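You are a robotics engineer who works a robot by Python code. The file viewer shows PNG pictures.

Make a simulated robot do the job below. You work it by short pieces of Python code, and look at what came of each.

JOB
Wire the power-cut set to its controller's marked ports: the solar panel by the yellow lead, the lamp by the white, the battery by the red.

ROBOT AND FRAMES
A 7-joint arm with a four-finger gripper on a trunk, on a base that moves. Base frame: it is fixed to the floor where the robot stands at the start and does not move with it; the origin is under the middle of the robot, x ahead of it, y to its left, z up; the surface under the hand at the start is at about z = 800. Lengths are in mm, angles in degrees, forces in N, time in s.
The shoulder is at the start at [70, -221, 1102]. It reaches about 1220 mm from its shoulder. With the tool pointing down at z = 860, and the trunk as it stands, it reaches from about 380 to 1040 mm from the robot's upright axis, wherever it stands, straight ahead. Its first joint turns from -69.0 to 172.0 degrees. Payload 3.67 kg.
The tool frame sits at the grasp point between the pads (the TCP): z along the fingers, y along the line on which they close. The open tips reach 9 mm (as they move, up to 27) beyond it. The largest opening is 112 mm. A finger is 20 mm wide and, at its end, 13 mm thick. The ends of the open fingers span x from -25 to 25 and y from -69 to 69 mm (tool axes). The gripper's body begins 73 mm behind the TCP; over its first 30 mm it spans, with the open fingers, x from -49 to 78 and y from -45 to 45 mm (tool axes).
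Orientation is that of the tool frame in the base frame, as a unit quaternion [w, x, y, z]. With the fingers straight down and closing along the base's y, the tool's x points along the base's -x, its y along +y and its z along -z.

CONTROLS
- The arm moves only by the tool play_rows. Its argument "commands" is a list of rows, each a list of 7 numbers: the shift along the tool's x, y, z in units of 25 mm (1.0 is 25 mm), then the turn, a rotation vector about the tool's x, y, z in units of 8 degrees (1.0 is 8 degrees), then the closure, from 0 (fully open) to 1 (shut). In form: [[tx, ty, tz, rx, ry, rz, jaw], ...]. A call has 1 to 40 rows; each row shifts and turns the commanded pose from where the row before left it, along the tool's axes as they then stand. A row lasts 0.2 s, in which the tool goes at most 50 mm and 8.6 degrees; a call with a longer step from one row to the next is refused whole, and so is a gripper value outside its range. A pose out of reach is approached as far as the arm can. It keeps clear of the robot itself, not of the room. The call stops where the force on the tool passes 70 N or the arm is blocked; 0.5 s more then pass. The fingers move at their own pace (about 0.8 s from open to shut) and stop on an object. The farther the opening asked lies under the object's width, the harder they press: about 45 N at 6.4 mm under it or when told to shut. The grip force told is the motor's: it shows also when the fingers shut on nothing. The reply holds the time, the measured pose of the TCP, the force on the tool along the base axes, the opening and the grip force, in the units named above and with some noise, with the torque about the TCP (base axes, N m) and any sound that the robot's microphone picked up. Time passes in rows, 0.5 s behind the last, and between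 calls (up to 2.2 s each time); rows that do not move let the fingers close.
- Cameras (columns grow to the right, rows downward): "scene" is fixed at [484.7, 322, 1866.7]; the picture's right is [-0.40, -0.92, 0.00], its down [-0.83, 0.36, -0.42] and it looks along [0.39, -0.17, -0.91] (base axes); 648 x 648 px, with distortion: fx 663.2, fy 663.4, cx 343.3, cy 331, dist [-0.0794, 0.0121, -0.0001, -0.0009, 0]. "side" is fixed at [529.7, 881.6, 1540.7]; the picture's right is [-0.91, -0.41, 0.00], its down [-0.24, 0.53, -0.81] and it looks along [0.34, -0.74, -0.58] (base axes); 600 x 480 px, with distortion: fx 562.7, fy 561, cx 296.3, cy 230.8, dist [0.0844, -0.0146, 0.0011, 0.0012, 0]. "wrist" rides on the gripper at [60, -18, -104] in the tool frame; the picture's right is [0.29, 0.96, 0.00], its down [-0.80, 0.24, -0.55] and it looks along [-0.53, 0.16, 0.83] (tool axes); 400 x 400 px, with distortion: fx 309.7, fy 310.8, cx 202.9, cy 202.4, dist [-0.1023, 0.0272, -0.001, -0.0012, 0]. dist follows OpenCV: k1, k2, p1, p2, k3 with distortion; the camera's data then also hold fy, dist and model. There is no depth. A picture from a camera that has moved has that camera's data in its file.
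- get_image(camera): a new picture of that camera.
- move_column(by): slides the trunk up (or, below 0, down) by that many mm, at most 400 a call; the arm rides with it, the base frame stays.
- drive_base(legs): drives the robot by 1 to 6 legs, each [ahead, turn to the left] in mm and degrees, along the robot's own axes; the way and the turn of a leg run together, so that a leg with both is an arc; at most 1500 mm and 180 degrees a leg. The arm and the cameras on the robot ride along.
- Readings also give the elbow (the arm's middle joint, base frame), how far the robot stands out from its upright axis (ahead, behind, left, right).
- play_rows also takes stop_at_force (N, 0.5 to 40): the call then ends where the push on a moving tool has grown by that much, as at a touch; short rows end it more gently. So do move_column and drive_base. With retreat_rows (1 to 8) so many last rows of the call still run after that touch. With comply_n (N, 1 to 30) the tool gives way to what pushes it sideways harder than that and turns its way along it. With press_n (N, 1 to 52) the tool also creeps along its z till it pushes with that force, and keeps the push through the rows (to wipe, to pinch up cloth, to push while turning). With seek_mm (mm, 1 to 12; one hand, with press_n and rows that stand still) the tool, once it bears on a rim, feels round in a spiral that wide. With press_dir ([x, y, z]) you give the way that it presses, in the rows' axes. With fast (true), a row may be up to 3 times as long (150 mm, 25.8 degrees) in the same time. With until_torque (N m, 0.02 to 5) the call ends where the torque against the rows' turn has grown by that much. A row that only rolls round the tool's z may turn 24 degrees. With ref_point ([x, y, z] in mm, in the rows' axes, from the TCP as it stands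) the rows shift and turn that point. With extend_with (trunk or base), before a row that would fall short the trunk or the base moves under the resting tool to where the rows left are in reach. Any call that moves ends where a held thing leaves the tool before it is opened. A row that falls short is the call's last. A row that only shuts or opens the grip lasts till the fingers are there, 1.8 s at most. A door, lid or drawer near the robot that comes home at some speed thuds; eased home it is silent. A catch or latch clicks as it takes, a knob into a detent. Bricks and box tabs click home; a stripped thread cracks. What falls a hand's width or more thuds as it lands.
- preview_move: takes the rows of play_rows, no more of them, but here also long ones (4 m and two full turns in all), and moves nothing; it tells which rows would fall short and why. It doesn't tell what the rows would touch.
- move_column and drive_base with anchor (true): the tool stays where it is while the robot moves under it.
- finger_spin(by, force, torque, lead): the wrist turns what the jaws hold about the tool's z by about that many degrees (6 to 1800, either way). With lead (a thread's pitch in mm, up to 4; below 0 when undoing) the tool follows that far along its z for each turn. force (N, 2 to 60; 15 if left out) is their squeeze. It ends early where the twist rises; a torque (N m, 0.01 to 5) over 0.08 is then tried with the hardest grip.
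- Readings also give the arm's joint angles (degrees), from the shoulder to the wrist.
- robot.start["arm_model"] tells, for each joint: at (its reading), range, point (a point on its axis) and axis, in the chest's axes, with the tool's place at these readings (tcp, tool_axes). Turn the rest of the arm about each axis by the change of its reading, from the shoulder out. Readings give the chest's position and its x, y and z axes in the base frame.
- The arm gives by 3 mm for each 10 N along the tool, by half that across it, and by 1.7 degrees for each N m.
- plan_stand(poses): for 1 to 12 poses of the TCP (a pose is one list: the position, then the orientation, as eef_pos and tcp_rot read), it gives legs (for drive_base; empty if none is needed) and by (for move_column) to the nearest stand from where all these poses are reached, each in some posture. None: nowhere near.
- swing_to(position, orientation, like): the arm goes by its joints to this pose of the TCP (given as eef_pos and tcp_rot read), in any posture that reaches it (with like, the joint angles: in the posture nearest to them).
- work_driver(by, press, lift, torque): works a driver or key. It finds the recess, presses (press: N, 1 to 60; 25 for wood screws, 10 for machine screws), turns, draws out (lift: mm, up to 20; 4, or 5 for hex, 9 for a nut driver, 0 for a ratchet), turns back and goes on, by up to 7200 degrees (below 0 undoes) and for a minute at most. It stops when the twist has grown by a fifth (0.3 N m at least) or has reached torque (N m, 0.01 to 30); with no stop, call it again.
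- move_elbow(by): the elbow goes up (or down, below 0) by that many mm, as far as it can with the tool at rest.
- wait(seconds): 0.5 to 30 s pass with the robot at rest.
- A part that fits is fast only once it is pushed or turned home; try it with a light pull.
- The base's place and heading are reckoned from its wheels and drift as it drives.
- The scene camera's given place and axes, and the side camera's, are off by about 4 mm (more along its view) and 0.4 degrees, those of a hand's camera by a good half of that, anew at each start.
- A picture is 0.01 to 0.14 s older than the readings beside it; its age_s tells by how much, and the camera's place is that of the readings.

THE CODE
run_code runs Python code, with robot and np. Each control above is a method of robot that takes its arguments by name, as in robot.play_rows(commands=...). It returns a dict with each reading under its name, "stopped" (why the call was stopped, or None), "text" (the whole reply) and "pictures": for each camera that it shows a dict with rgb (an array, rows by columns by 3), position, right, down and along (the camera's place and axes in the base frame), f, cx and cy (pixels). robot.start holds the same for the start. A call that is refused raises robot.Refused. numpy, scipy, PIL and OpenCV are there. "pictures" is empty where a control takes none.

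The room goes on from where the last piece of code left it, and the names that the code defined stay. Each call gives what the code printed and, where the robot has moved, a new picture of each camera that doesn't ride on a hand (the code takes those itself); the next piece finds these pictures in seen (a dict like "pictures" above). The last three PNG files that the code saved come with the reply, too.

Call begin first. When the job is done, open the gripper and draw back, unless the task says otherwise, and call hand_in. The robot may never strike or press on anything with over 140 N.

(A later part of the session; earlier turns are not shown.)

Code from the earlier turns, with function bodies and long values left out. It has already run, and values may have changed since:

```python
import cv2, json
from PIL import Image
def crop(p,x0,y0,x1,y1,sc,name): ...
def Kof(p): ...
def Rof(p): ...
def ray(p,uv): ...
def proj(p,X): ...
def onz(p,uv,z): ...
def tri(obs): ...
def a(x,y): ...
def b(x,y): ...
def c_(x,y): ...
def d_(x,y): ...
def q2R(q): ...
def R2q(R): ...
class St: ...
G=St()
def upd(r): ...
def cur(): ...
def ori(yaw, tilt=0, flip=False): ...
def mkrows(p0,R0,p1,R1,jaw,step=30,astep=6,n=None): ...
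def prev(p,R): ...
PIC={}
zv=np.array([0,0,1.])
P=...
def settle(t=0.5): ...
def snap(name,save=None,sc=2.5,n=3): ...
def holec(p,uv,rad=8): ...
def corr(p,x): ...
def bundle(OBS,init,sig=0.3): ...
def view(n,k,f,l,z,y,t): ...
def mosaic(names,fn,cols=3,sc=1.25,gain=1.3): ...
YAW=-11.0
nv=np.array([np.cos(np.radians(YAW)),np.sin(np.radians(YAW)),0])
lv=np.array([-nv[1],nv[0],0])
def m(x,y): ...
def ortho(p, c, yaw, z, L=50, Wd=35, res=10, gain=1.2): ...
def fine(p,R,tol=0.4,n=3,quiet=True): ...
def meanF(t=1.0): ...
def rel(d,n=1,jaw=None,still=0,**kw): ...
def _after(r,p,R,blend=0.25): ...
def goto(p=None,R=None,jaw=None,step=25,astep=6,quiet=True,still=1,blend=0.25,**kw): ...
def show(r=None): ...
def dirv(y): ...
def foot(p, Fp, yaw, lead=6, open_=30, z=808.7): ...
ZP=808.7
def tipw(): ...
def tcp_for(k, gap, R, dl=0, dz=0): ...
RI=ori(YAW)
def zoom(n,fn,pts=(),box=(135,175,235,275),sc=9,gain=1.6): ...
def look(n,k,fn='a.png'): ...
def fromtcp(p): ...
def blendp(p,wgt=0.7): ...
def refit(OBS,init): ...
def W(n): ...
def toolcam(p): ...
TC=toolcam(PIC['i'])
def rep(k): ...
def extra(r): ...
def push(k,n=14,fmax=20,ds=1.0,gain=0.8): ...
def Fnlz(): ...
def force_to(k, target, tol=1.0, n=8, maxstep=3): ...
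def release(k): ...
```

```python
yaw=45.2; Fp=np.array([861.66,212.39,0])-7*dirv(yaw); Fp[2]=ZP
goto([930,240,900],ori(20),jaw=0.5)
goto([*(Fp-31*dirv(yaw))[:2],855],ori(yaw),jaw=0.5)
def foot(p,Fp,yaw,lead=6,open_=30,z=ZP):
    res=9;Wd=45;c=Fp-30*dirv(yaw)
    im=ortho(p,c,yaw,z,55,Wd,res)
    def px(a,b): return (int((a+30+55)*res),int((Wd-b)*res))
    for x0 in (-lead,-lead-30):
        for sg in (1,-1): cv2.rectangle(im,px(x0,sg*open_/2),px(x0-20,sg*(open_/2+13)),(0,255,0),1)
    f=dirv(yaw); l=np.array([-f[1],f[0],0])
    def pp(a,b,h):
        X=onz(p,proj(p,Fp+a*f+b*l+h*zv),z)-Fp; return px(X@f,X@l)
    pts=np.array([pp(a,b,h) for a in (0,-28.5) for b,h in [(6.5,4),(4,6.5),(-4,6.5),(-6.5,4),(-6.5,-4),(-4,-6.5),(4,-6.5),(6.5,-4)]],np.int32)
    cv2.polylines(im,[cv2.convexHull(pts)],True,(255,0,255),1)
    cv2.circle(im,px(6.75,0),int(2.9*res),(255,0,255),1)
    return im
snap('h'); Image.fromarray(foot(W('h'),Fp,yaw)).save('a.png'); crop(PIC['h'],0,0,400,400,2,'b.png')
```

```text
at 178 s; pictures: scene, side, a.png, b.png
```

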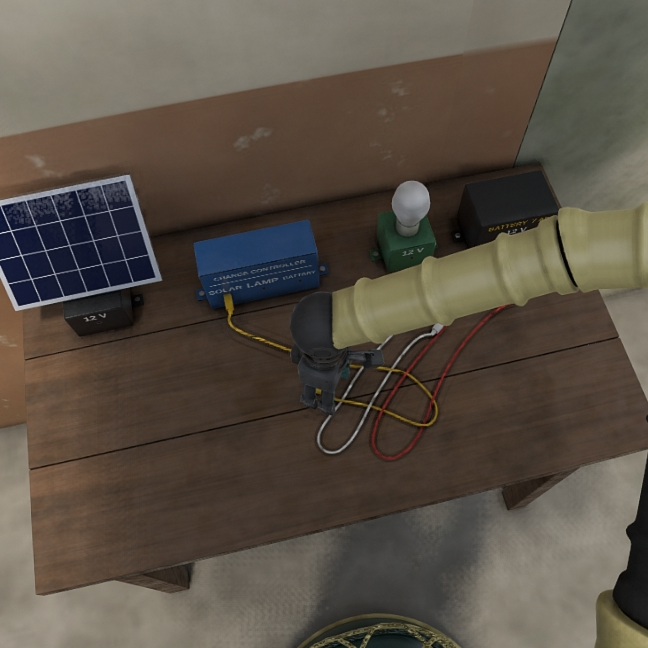

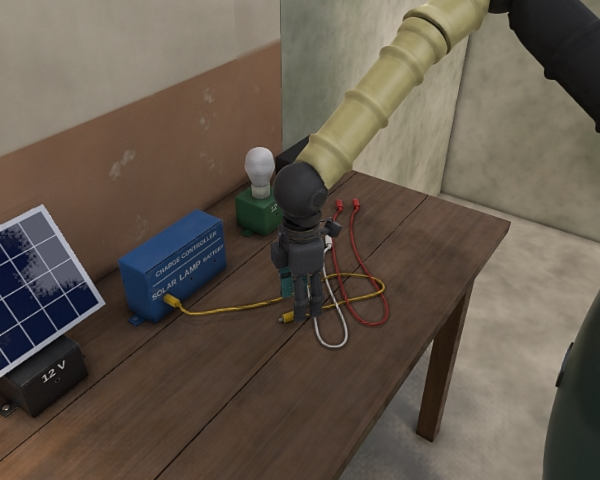

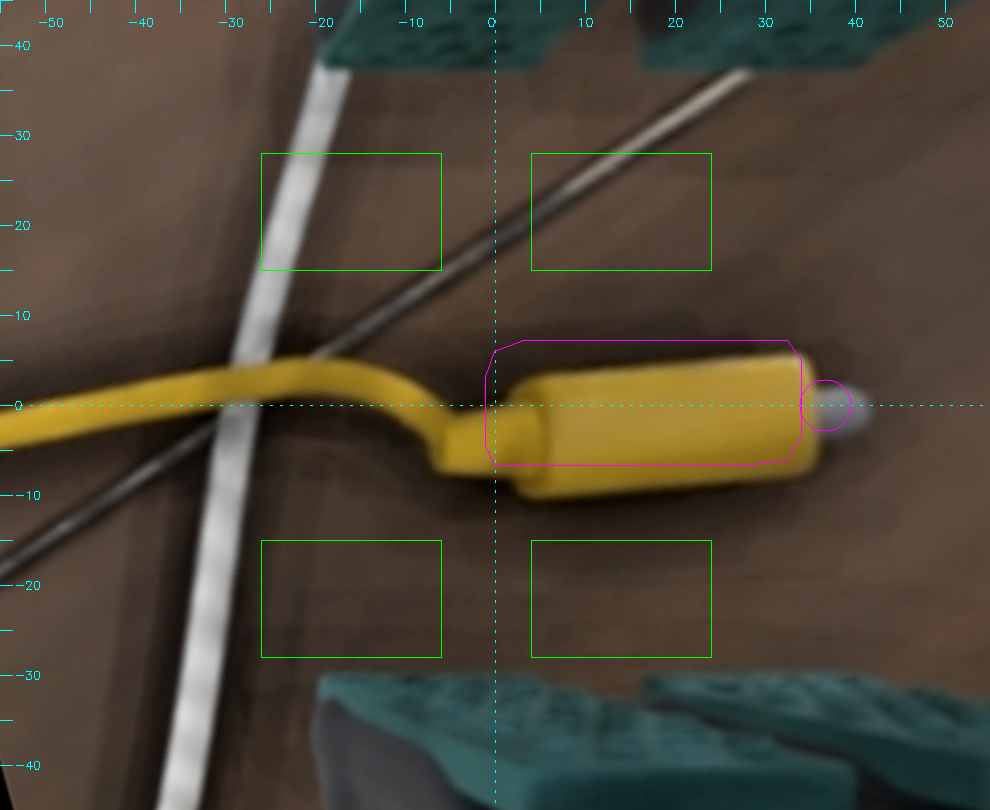

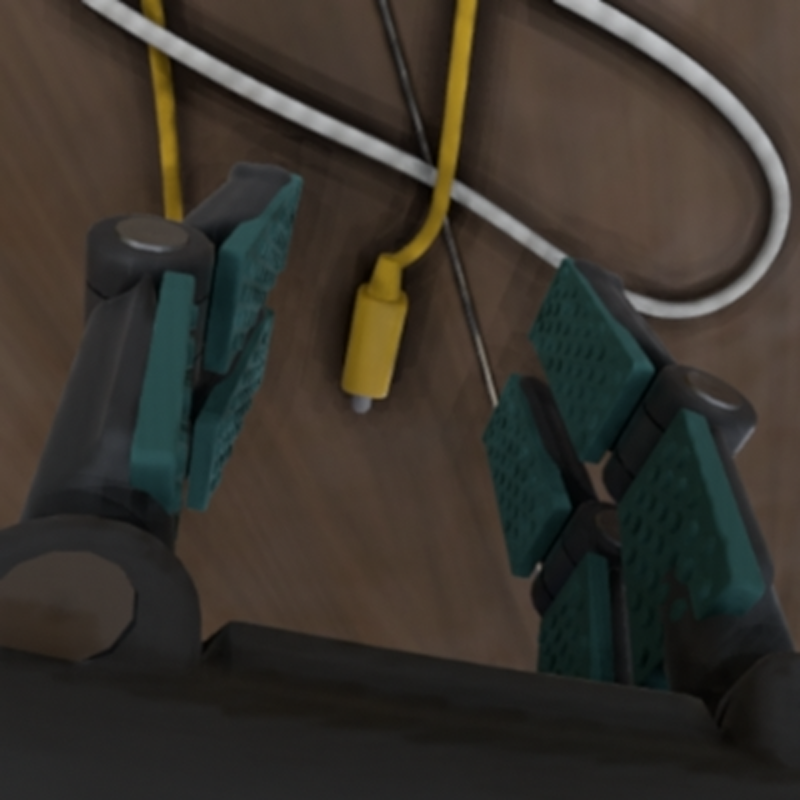

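```python
def adj(Fp,yaw,da,dl,dy):
    f=dirv(yaw); return Fp+da*f+dl*np.array([-f[1],f[0],0]),yaw+dy
Fp,yaw=adj(Fp,yaw,2.0,-1.5,5.0)
def grasp(Fp,yaw,lead=6,fwd=0,j0=0.73,z=830.3):
    R=ori(yaw); g=np.r_[(Fp-(25+lead)*dirv(yaw))[:2],z]
    goto(g+fwd*dirv(yaw)+[0,0,20],R,jaw=j0,still=3)
    r=goto(g+fwd*dirv(yaw),R,step=3,stop_at_force=4)
    if r['stopped']: print('stopped on descent',cur()[0])
    if fwd: goto(g,R,step=2.5)
    snap('pre'); show()
    for j in (0.8,0.86): 
        if j>j0: goto(jaw=j,blend=0)
    goto(jaw=1.0,still=3,blend=0); snap('grip'); show()
    p0,R0=cur(); G.Ft=R0.T@(Fp-(p0+G.cp)/2); print('F in tool',G.Ft)
    goto(G.cp+[0,0,12],step=4); snap('lift'); show()
    mosaic(['pre','grip','lift'],'a.png',3,1.5,1.3)
    zoom('lift','b.png')
grasp(Fp,yaw,lead=5,fwd=10)
```

```text
t 182.7 pos [840.9, 185.4, 830.6] F [0.5, 0.9, 0.2] T [-0.01, -0.02, 0.0] w 30.7 gf 0.3
    ['mean force: [0.27, 0.09, 0.17]']
t 186.3 pos [839.2, 183.9, 831.1] F [-0.1, 0.0, 0.4] T [0.01, 0.0, 0.01] w 13.1 gf 45.1
    ['mean force: [0.24, 0.34, 0.27]']
F in tool [-30.45  -0.24  21.98]
t 187.7 pos [839.3, 184.4, 842.6] F [-0.6, -0.7, -0.1] T [0.02, 0.01, 0.01] w 13.1 gf 44.9
    ['mean force: [0.18, 0.08, -0.02]']
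at 188 s; pictures: scene, side, a.png, b.png
```

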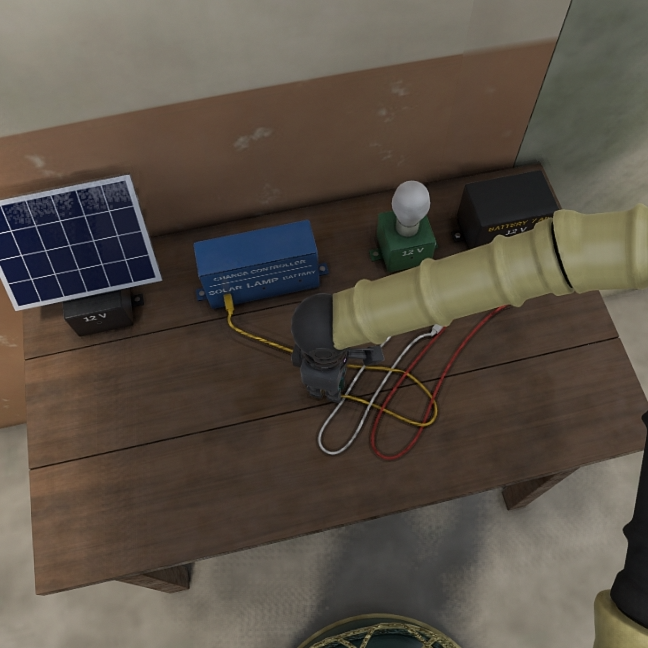

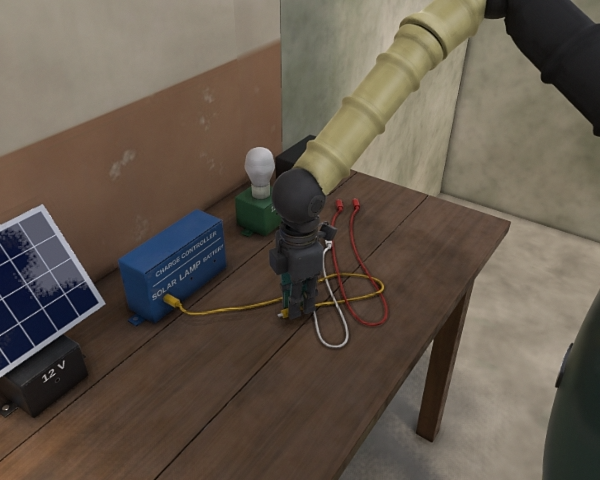

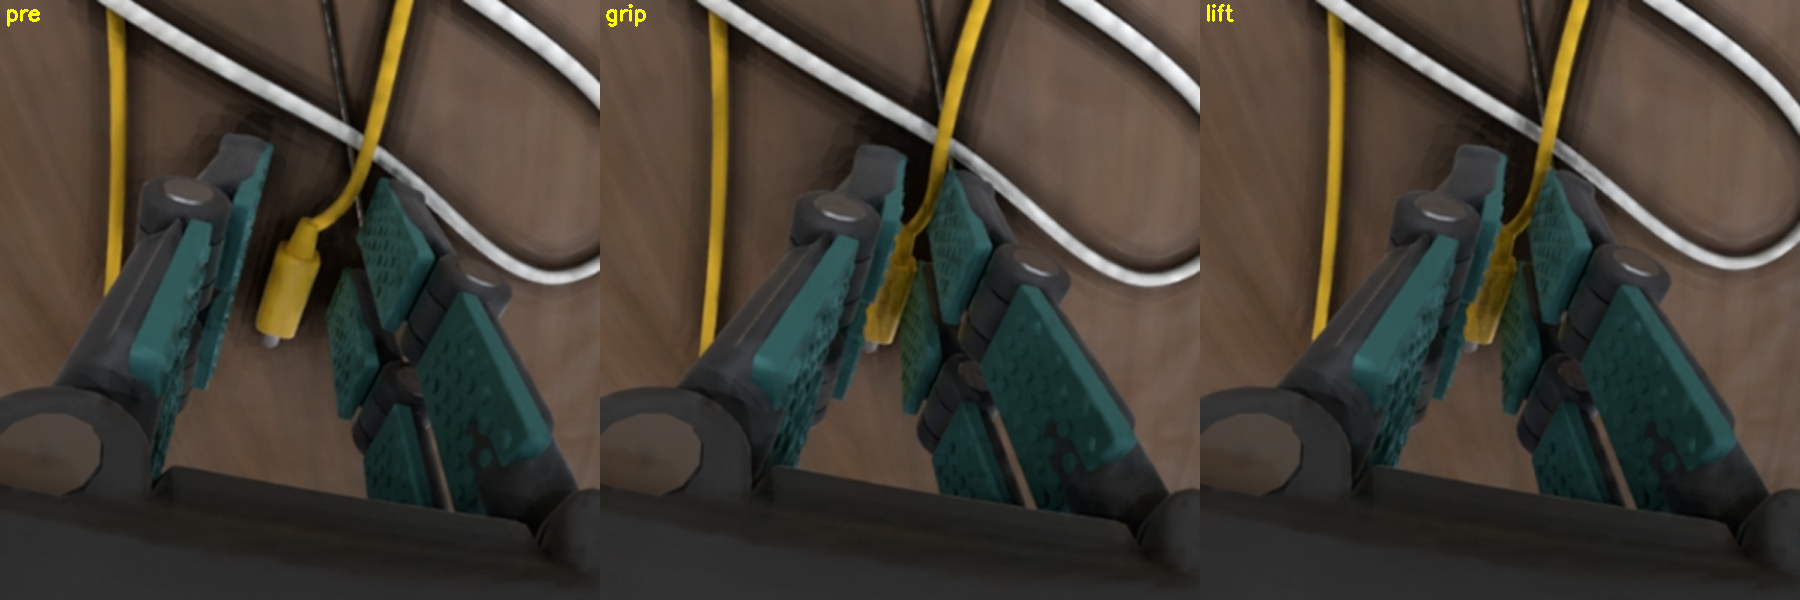

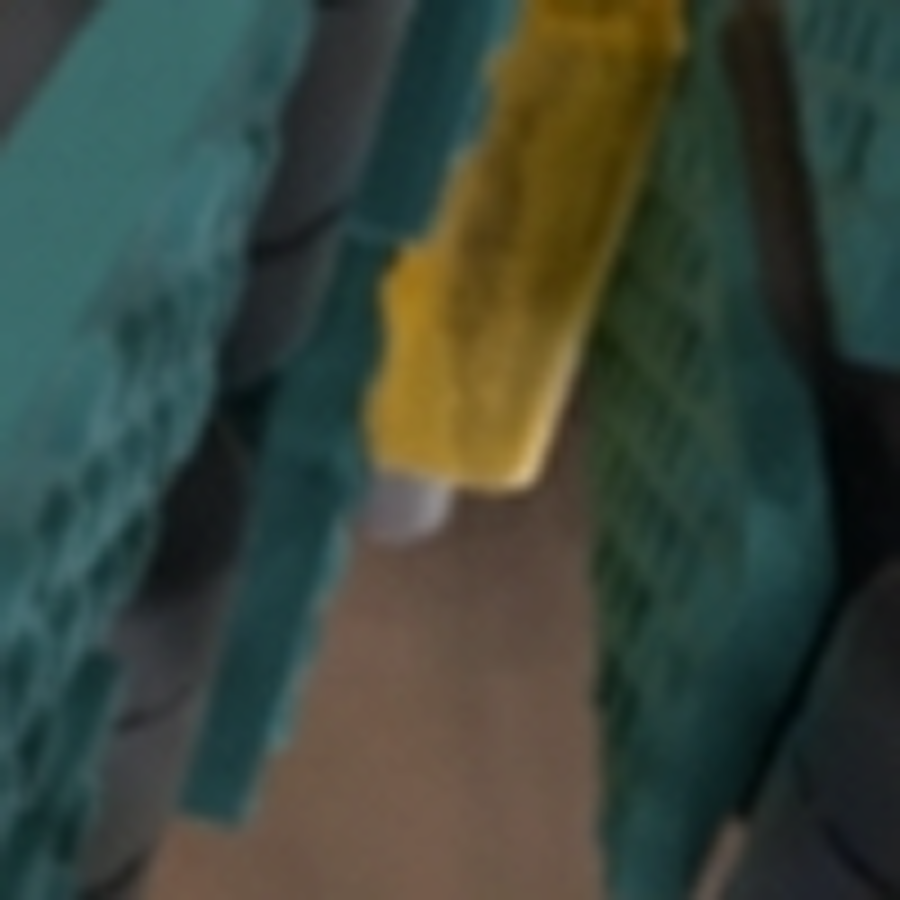

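```python
def settip(x,y,z):
    hc=onz(TC,(135+(x+.5)/9-.5,175+(y+.5)/9-.5),z); G.Ft=hc+[6.75,0,0]; print('Ft',G.Ft)
settip(401,500,22.8)
goto([930,330,852],ori(45),step=10,stop_at_force=3,quiet=False)
```

```text
Ft [-33.55   1.03  22.8 ]
t 195.0 pos [929.6, 330.7, 851.0] F [-0.2, -0.4, 0.0] T [0.0, -0.01, 0.02] w 13.1 gf 45.2
    err [-0.4  0.7 -1. ] [ 0.11  0.04 -0.23]
at 195 s; pictures: scene, side
```

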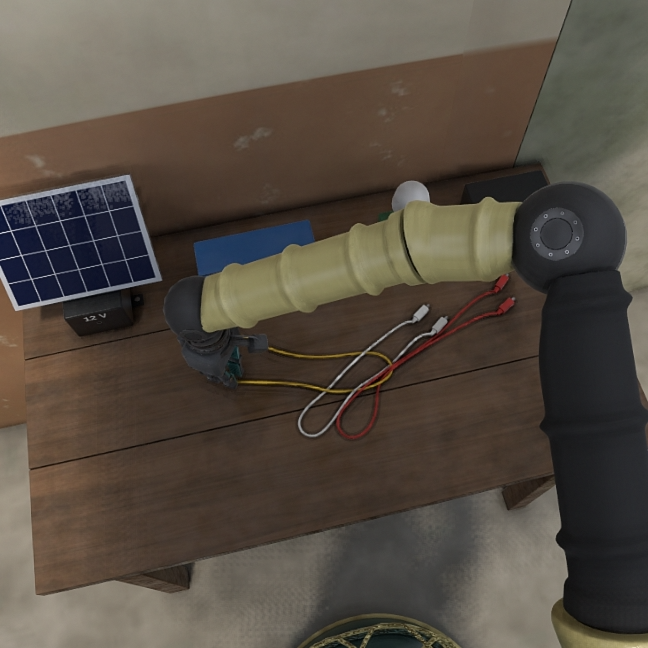

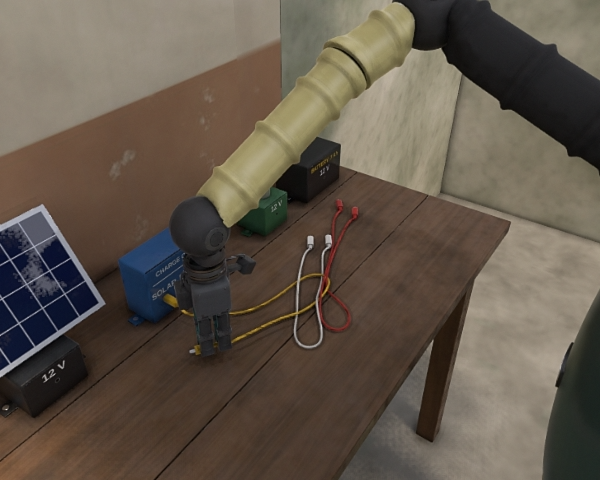

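```python
goto([1000,455,860],ori(25),step=10,stop_at_force=3,quiet=False)
goto(tcp_for('pS',15,RI),RI,step=8,astep=4,stop_at_force=3,quiet=False)
look('i','pS'); crop(PIC['i'],0,0,400,400,2,'b.png')
```

```text
t 201.1 pos [1001.4, 454.3, 857.1] F [-0.2, -0.3, -0.8] T [0.01, 0.05, -0.01] w 13.1 gf 45.1
    err [ 1.4 -0.7 -2.9] [ 0.02 -0.11  0.07]
t 204.4 pos [1048.2, 508.3, 861.8] F [-0.2, -0.3, -0.4] T [0.0, -0.03, 0.04] w 13.1 gf 44.2
    err [ 1.02 -0.08 -1.82] [-0.22  0.14  0.33]
tip rel port n,l,z [-13.88  -0.3   -2.3 ]
at 205 s; pictures: scene, side, a.png, b.png
```

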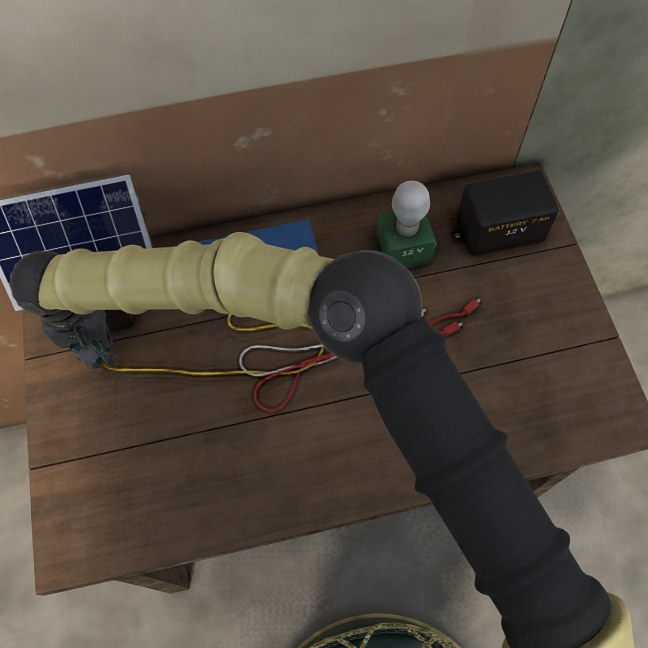

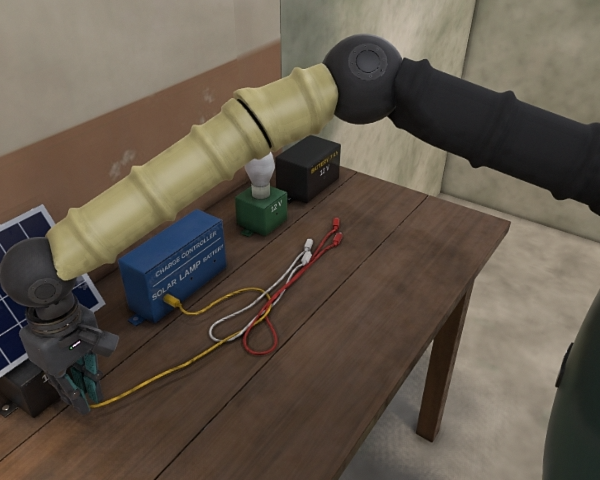

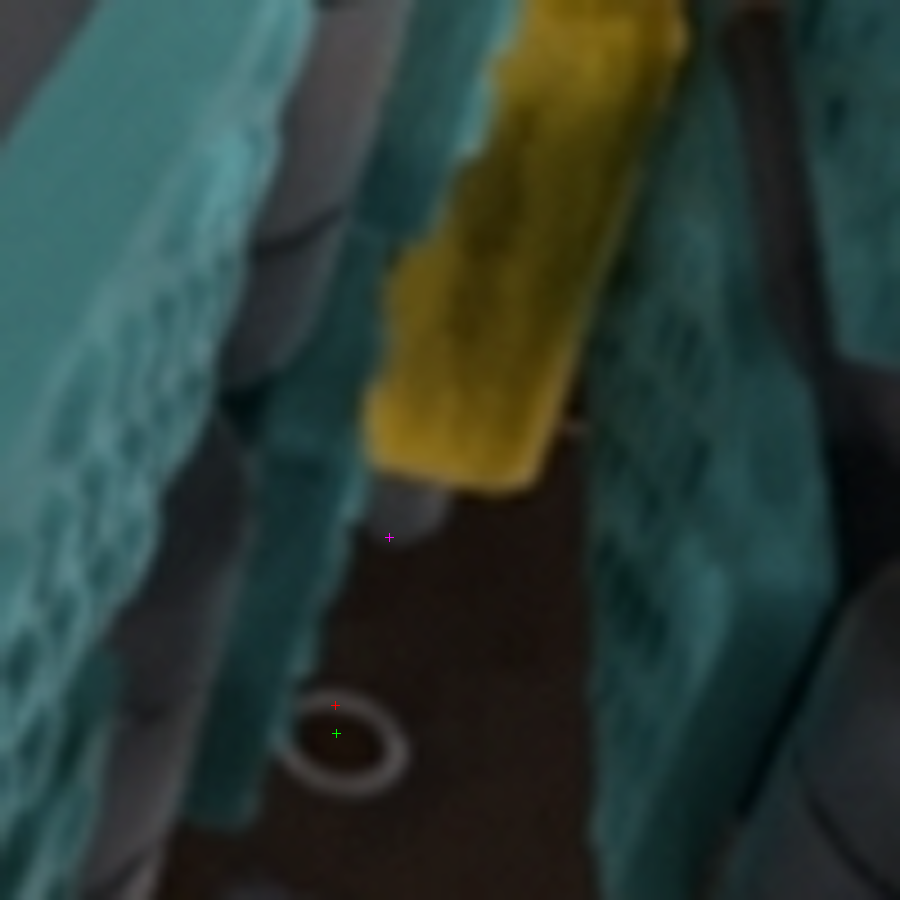

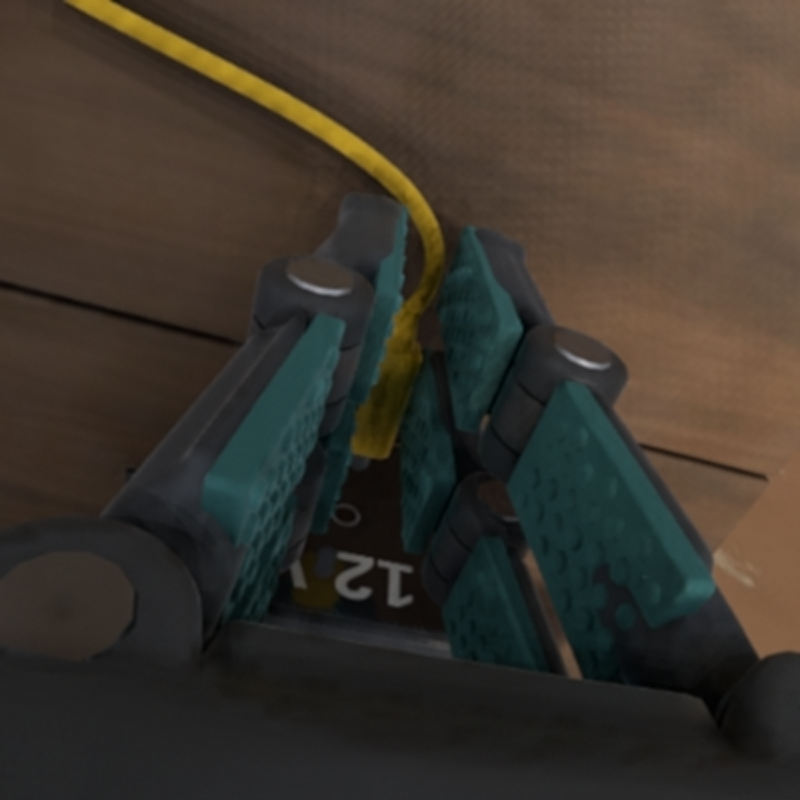

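```python
def zp(x,y): return (135+(x+.5)/9-.5,175+(y+.5)/9-.5)
def holeoff(n,k,x,y):
    # hole seen at zoom pixel x,y; cut its ray with the port's face; offset from the tip, all rigid to the hand
    p0,R0=PIC[n]['tcp']; o,d=ray(TC,zp(x,y)); o=p0+R0@o; d=R0@d
    X=o+d*((P[k]-o)@nv)/(d@nv); t=p0+R0@(G.Ft+[-9.5,0,0]); e=X-t
    e=np.array([e@nv,e@lv,e[2]]); print('hole from tip n,l,z',e); return e
e=holeoff('i','pS',342,744)
goto(G.cp+(e[0]-5)*nv+e[1]*lv+e[2]*zv,RI,step=3,stop_at_force=4,blend=0)
look('i1','pS')
```

```text
hole from tip n,l,z [13.88  0.72  3.22]
tip rel port n,l,z [-4.97 -0.81  2.39]
at 207 s; pictures: scene, side, a.png
```

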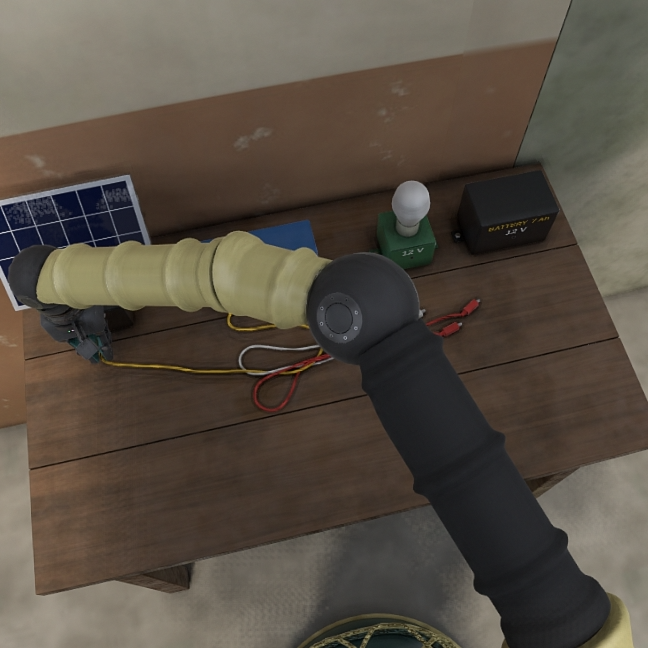

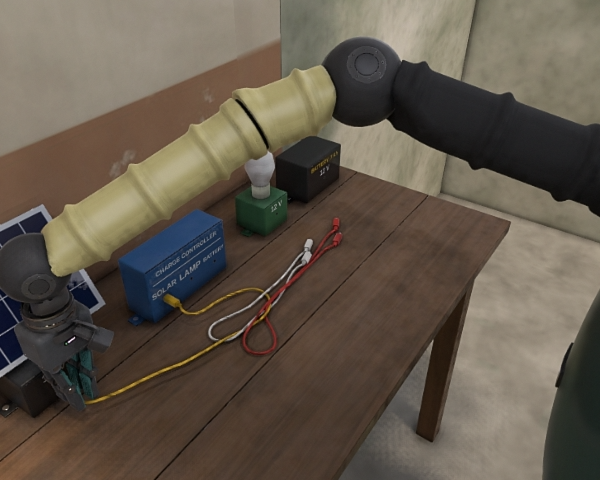

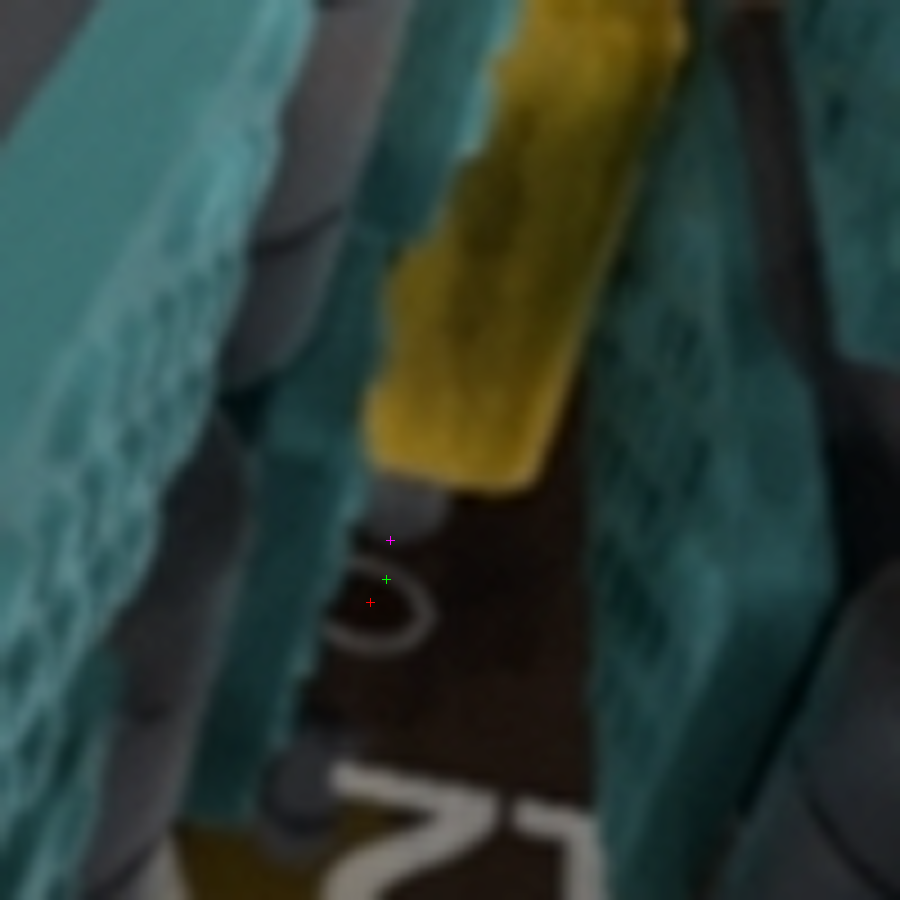

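```python
goto(G.cp+3*nv,step=1,blend=0,still=3); rep('pS')
push('pS',n=20,fmax=19)
look('i2','pS')
```

```text
tip n,l,z [-3.12  0.67  2.79] F n,l,z [-0.18 -0.06 -0.56] w 13.1
  tip n,l,z [-1.27 -1.52  1.79] F n,l,z [ 0.43 -0.24 -0.25] w 13.1
  tip n,l,z [-0.54 -0.05  1.69] F n,l,z [-0.   -0.31  0.3 ] w 13.1
  tip n,l,z [ 0.11 -0.74  2.79] F n,l,z [-0.26 -0.2  -0.27] w 13.1
  tip n,l,z [ 0.12 -0.84  2.79] F n,l,z [ 0.21 -0.19 -0.11] w 13.1
  tip n,l,z [2.49 0.65 0.72] F n,l,z [-1.15 -1.01 -1.06] w 13.1
  tip n,l,z [3.   0.49 1.44] F n,l,z [-1.78  0.12 -1.99] w 13.1
  tip n,l,z [ 3.47 -0.83  0.4 ] F n,l,z [-2.57  0.74 -0.41] w 13.1
  tip n,l,z [4.2  0.95 2.22] F n,l,z [-3.66  0.56  0.5 ] w 13.1
  tip n,l,z [4.56 0.97 2.22] F n,l,z [-5.24  0.89  0.78] w 13.1
  tip n,l,z [ 5.44 -0.01  1.23] F n,l,z [-5.8  -0.51  0.39] w 13.1
  tip n,l,z [6.14 0.06 1.2 ] F n,l,z [-6.81 -0.41 -0.8 ] w 13.1
  tip n,l,z [6.23 0.12 1.19] F n,l,z [-7.8  -0.2   0.25] w 13.1
  tip n,l,z [ 6.09 -1.04  0.94] F n,l,z [-10.57  -1.34   0.33] w 13.1
  tip n,l,z [ 6.25 -0.93  0.94] F n,l,z [-10.8    0.29  -1.56] w 13.1
  tip n,l,z [8.82 0.79 1.63] F n,l,z [-9.02 -0.03 -0.76] w 13.1
  tip n,l,z [9.11 0.71 1.7 ] F n,l,z [-8.8   0.32 -0.3 ] w 13.1
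  tip n,l,z [11.64 -0.23  1.2 ] F n,l,z [-9.62 -0.25 -0.33] w 13.1
     ['heard: snap']
  tip n,l,z [11.62 -0.04  1.13] F n,l,z [-12.64  -0.93   0.14] w 13.1
  tip n,l,z [11.64 -0.05  1.13] F n,l,z [-14.04   0.26  -0.23] w 13.1
  tip n,l,z [11.58 -0.09  1.05] F n,l,z [-15.56  -1.21   0.39] w 13.1
tip rel port n,l,z [11.58 -0.09  1.05]
at 227 s; pictures: scene, side, a.png
```

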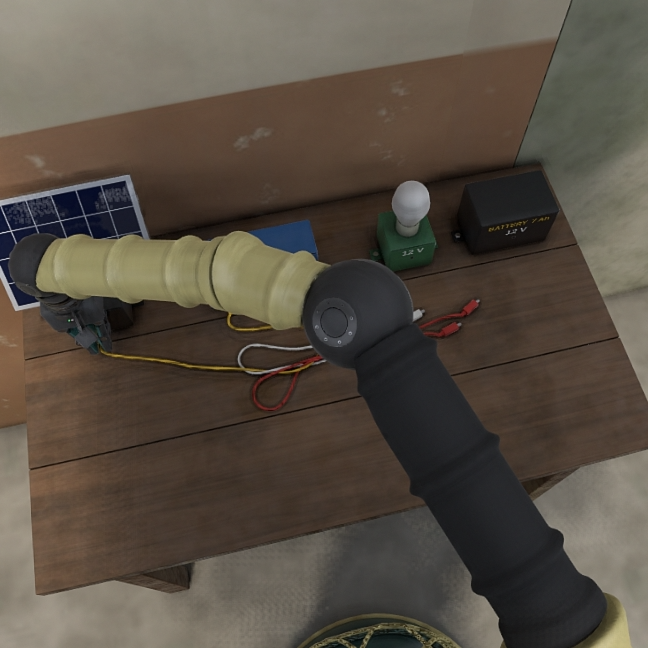

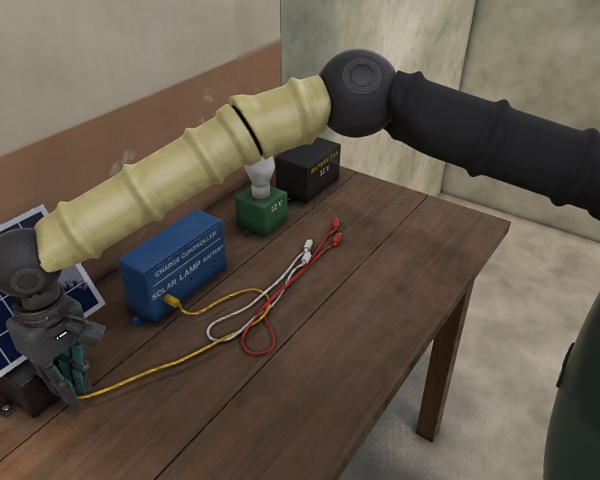

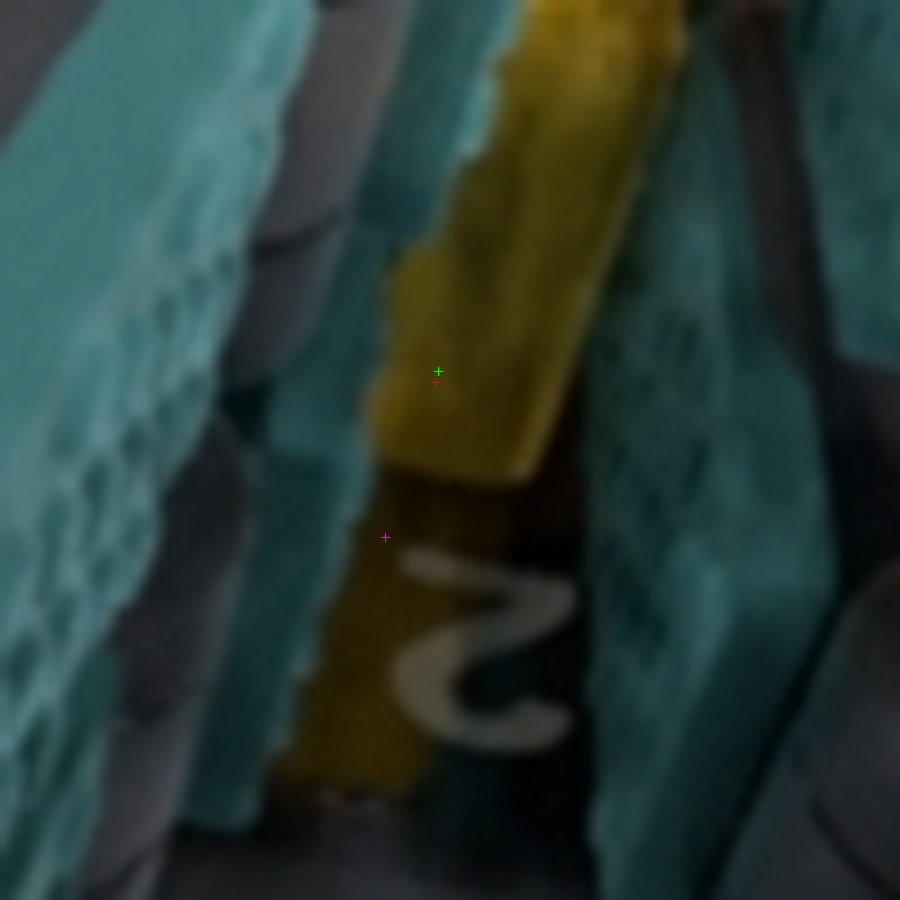

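```python
force_to('pS',-22,tol=2)
force_to('pS',3)
force_to('pS',-14,tol=2)
force_to('pS',-1)
release('pS')
snap('o2',save='a.png',sc=2)
goto([950,400,920],ori(YAW),jaw=0.0)
goto([860,110,900],ori(-60),jaw=0.0); snap('w0')
goto([880,-10,890],ori(-70),jaw=0.0); snap('w1')
mosaic(['w0','w1'],'b.png',2,2.2,1.1)
```

```text
tip n,l,z [11.65 -0.11  0.99] F n,l,z [-23.32  -1.37   0.27] w 13.1
  tip n,l,z [11.6  -0.15  1.15] F n,l,z [2.03 0.54 0.42] w 13.1
  tip n,l,z [11.64 -0.09  1.04] F n,l,z [-13.4   -0.42   0.57] w 13.1
  tip n,l,z [11.69  0.08  1.14] F n,l,z [-1.32  0.86  0.44] w 13.1
14.9 [-0.39, 0.29, 0.38] []
22.0 [-0.09, -0.17, 0.16] []
30.8 [-0.08, -0.02, -0.11] []
at 257 s; pictures: scene, side, a.png, b.png
```

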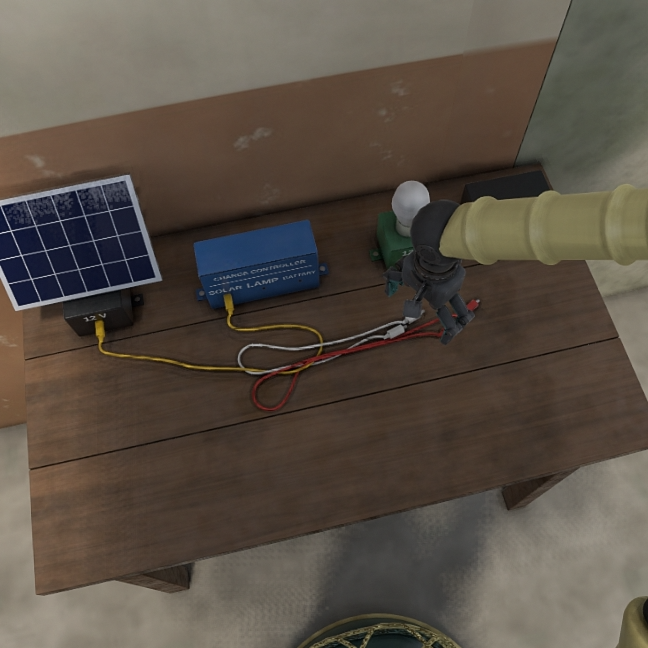

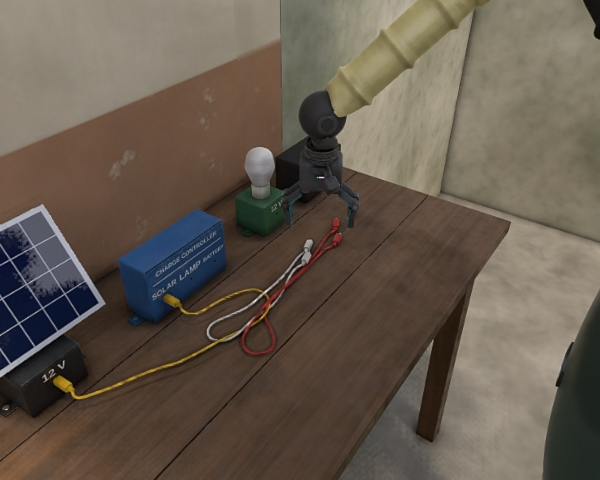

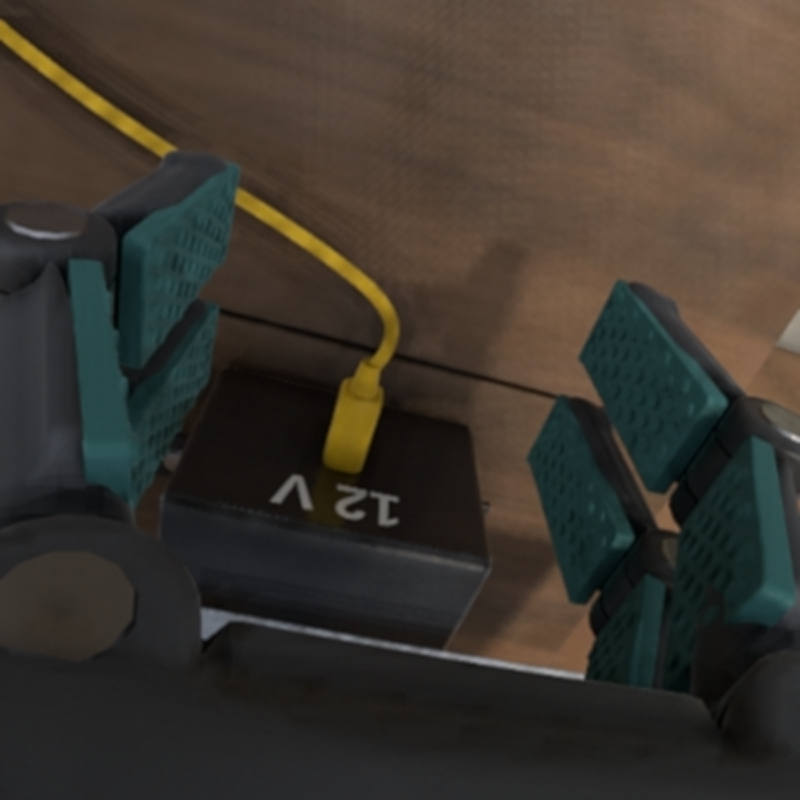

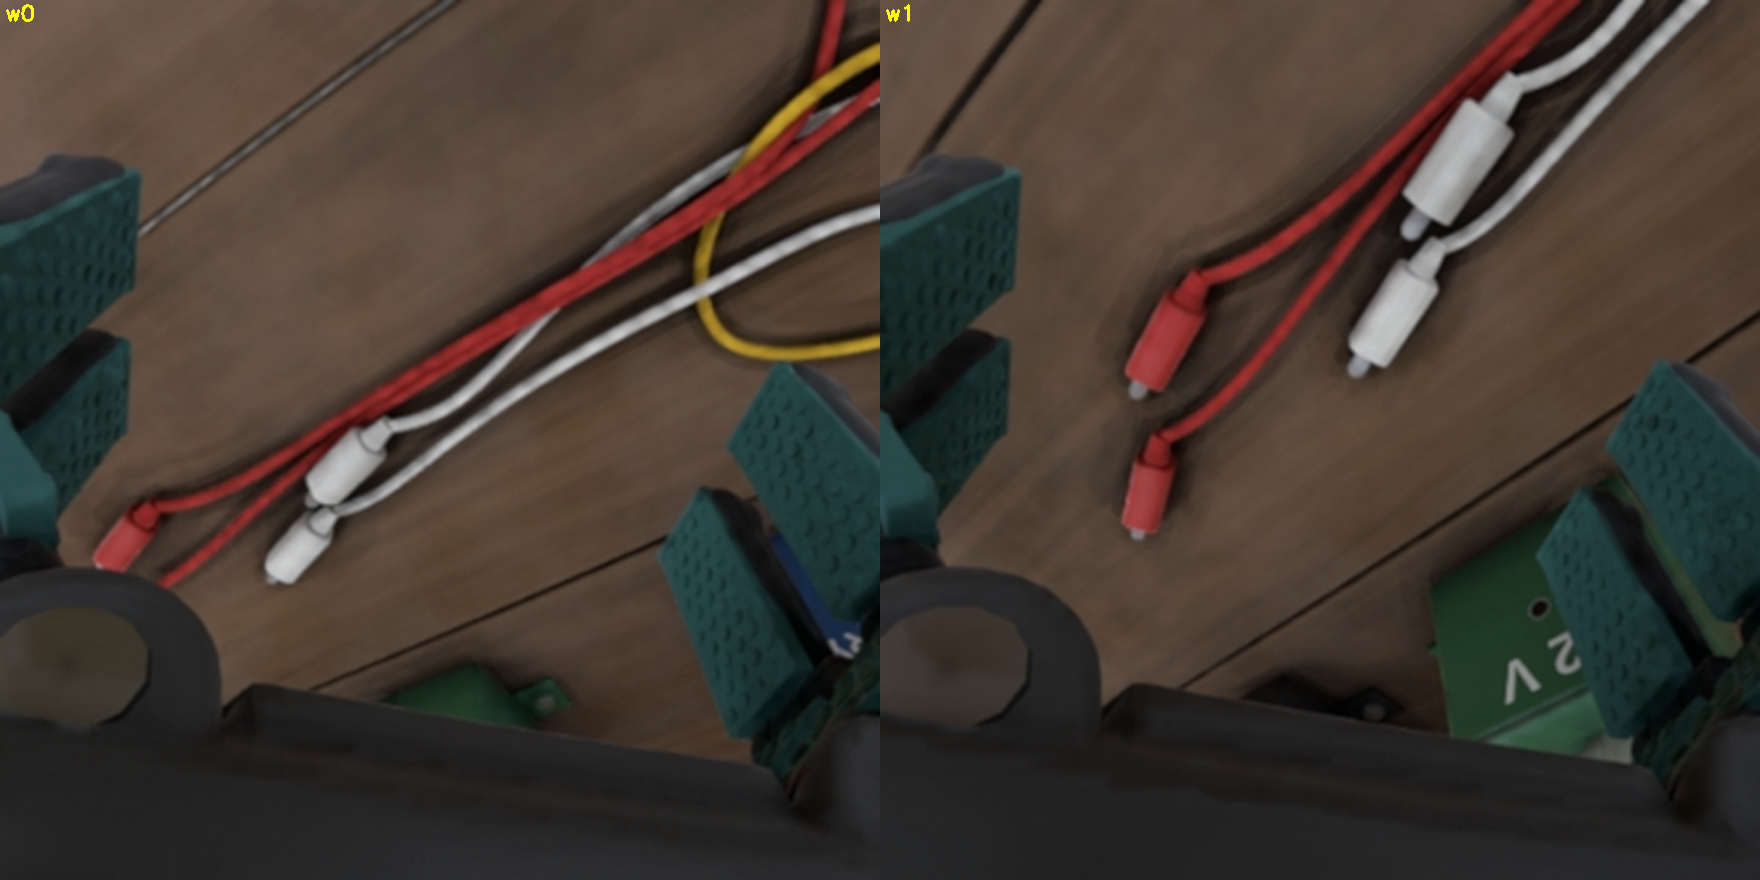

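```python
def m2(x,y,sc=2.2): return ((x%(400*sc)+.5)/sc-.5,(y%(400*sc)+.5)/sc-.5)
def plugfrom(p,tipuv,tailuv,z=ZP):
    t=onz(p,tipuv,z); e=onz(p,tailuv,z); y=np.degrees(np.arctan2(*(t-e)[[1,0]])); print('len',np.linalg.norm(t-e),'yaw',y,'tip',t)
    return t-6.75*dirv(y),y
W1=plugfrom(W('w1'),m2(1357,368),m2(1438,243))
W2=plugfrom(W('w1'),m2(1411,230),m2(1513,80))
R2=plugfrom(W('w1'),m2(1138,390),m2(1199,274))
R1=plugfrom(W('w1'),m2(1138,533),m2(1160,437))
Fp,yaw=W1
goto([*(Fp-31*dirv(yaw))[:2],858],ori(yaw),jaw=0.3)
snap('h'); Image.fromarray(foot(W('h'),Fp,yaw,open_=24)).save('a.png'); crop(PIC['h'],0,0,400,400,2,'b.png')
```

```text
len 44.373723716591414 yaw -82.11244639740744 tip [907.63 -32.11 808.7 ]
len 44.45517595984397 yaw -84.46059591372183 tip [893.26  10.05 808.7 ]
len 44.106969759651584 yaw -84.75389478730355 tip [857.47 -79.48 808.7 ]
len 43.993137754178505 yaw -71.6657960205496 tip [ 885.54 -132.55  808.7 ]
at 259 s; pictures: scene, side, a.png, b.png
```

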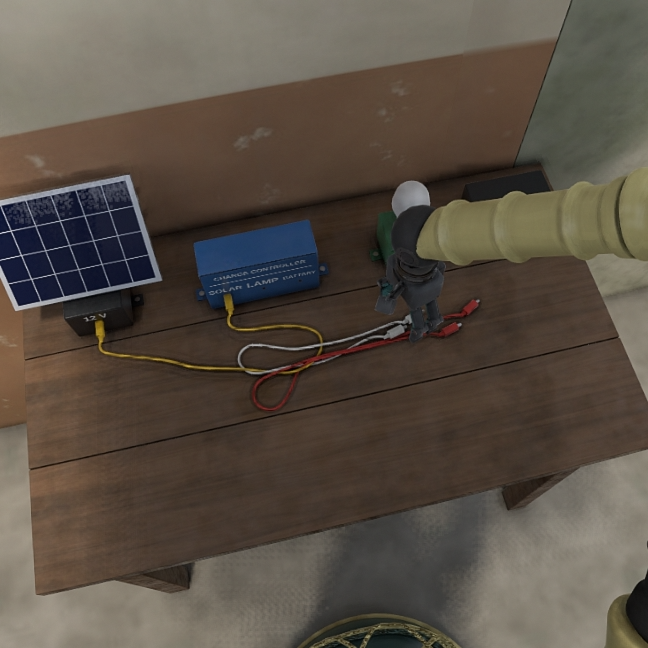

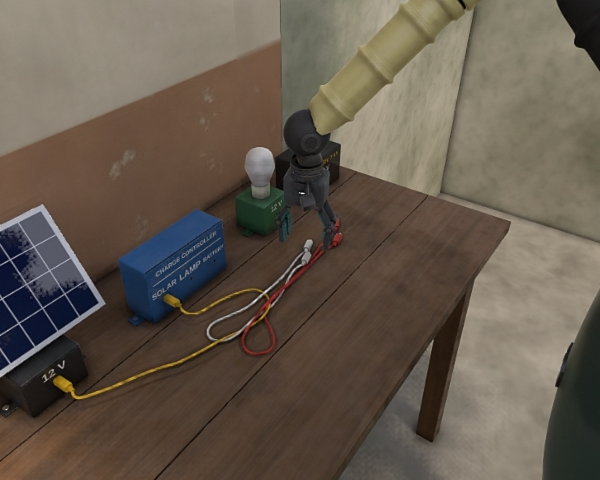

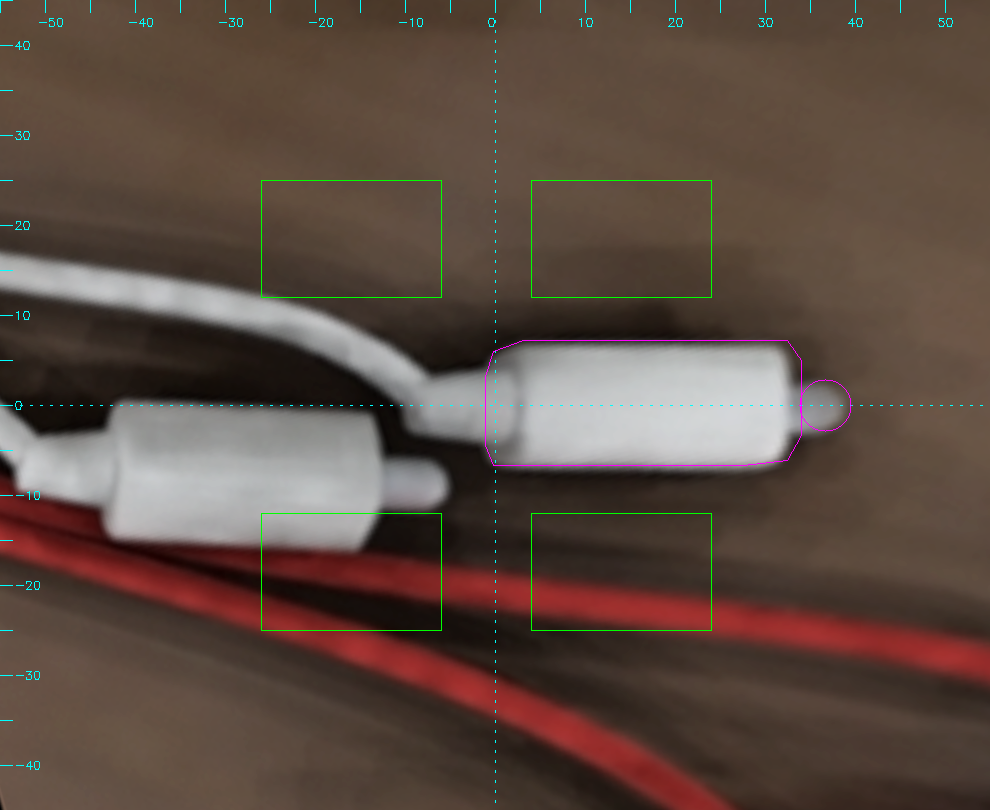

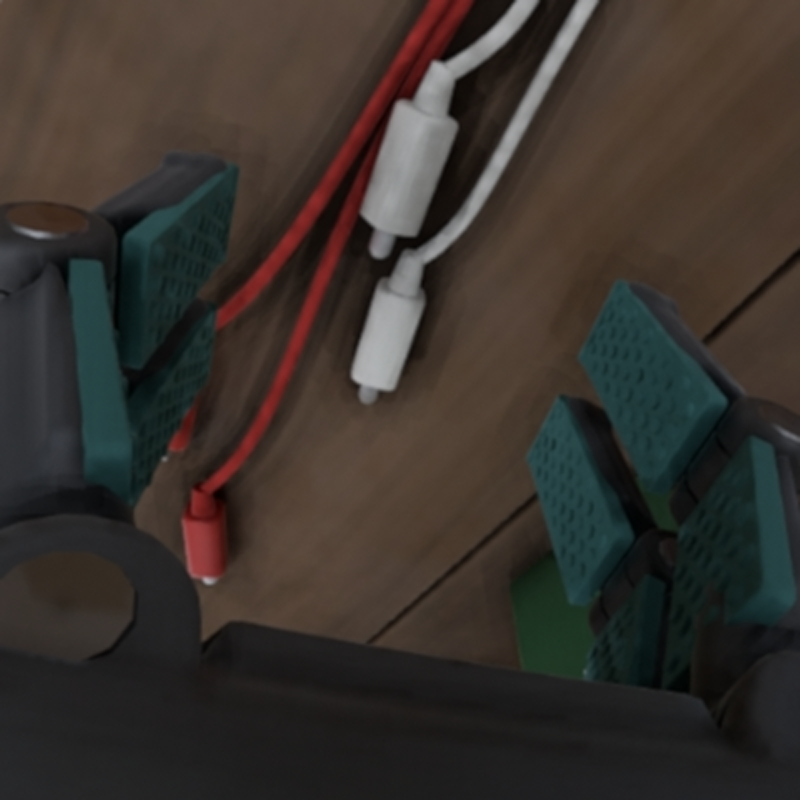

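```python
Fp,yaw=R2
goto([*(Fp-31*dirv(yaw))[:2],858],ori(yaw),jaw=0.2)
snap('h'); Image.fromarray(foot(W('h'),Fp,yaw,open_=24)).save('a.png'); crop(PIC['h'],0,0,400,400,2,'b.png')
```

```text
at 260 s; pictures: scene, side, a.png, b.png
```

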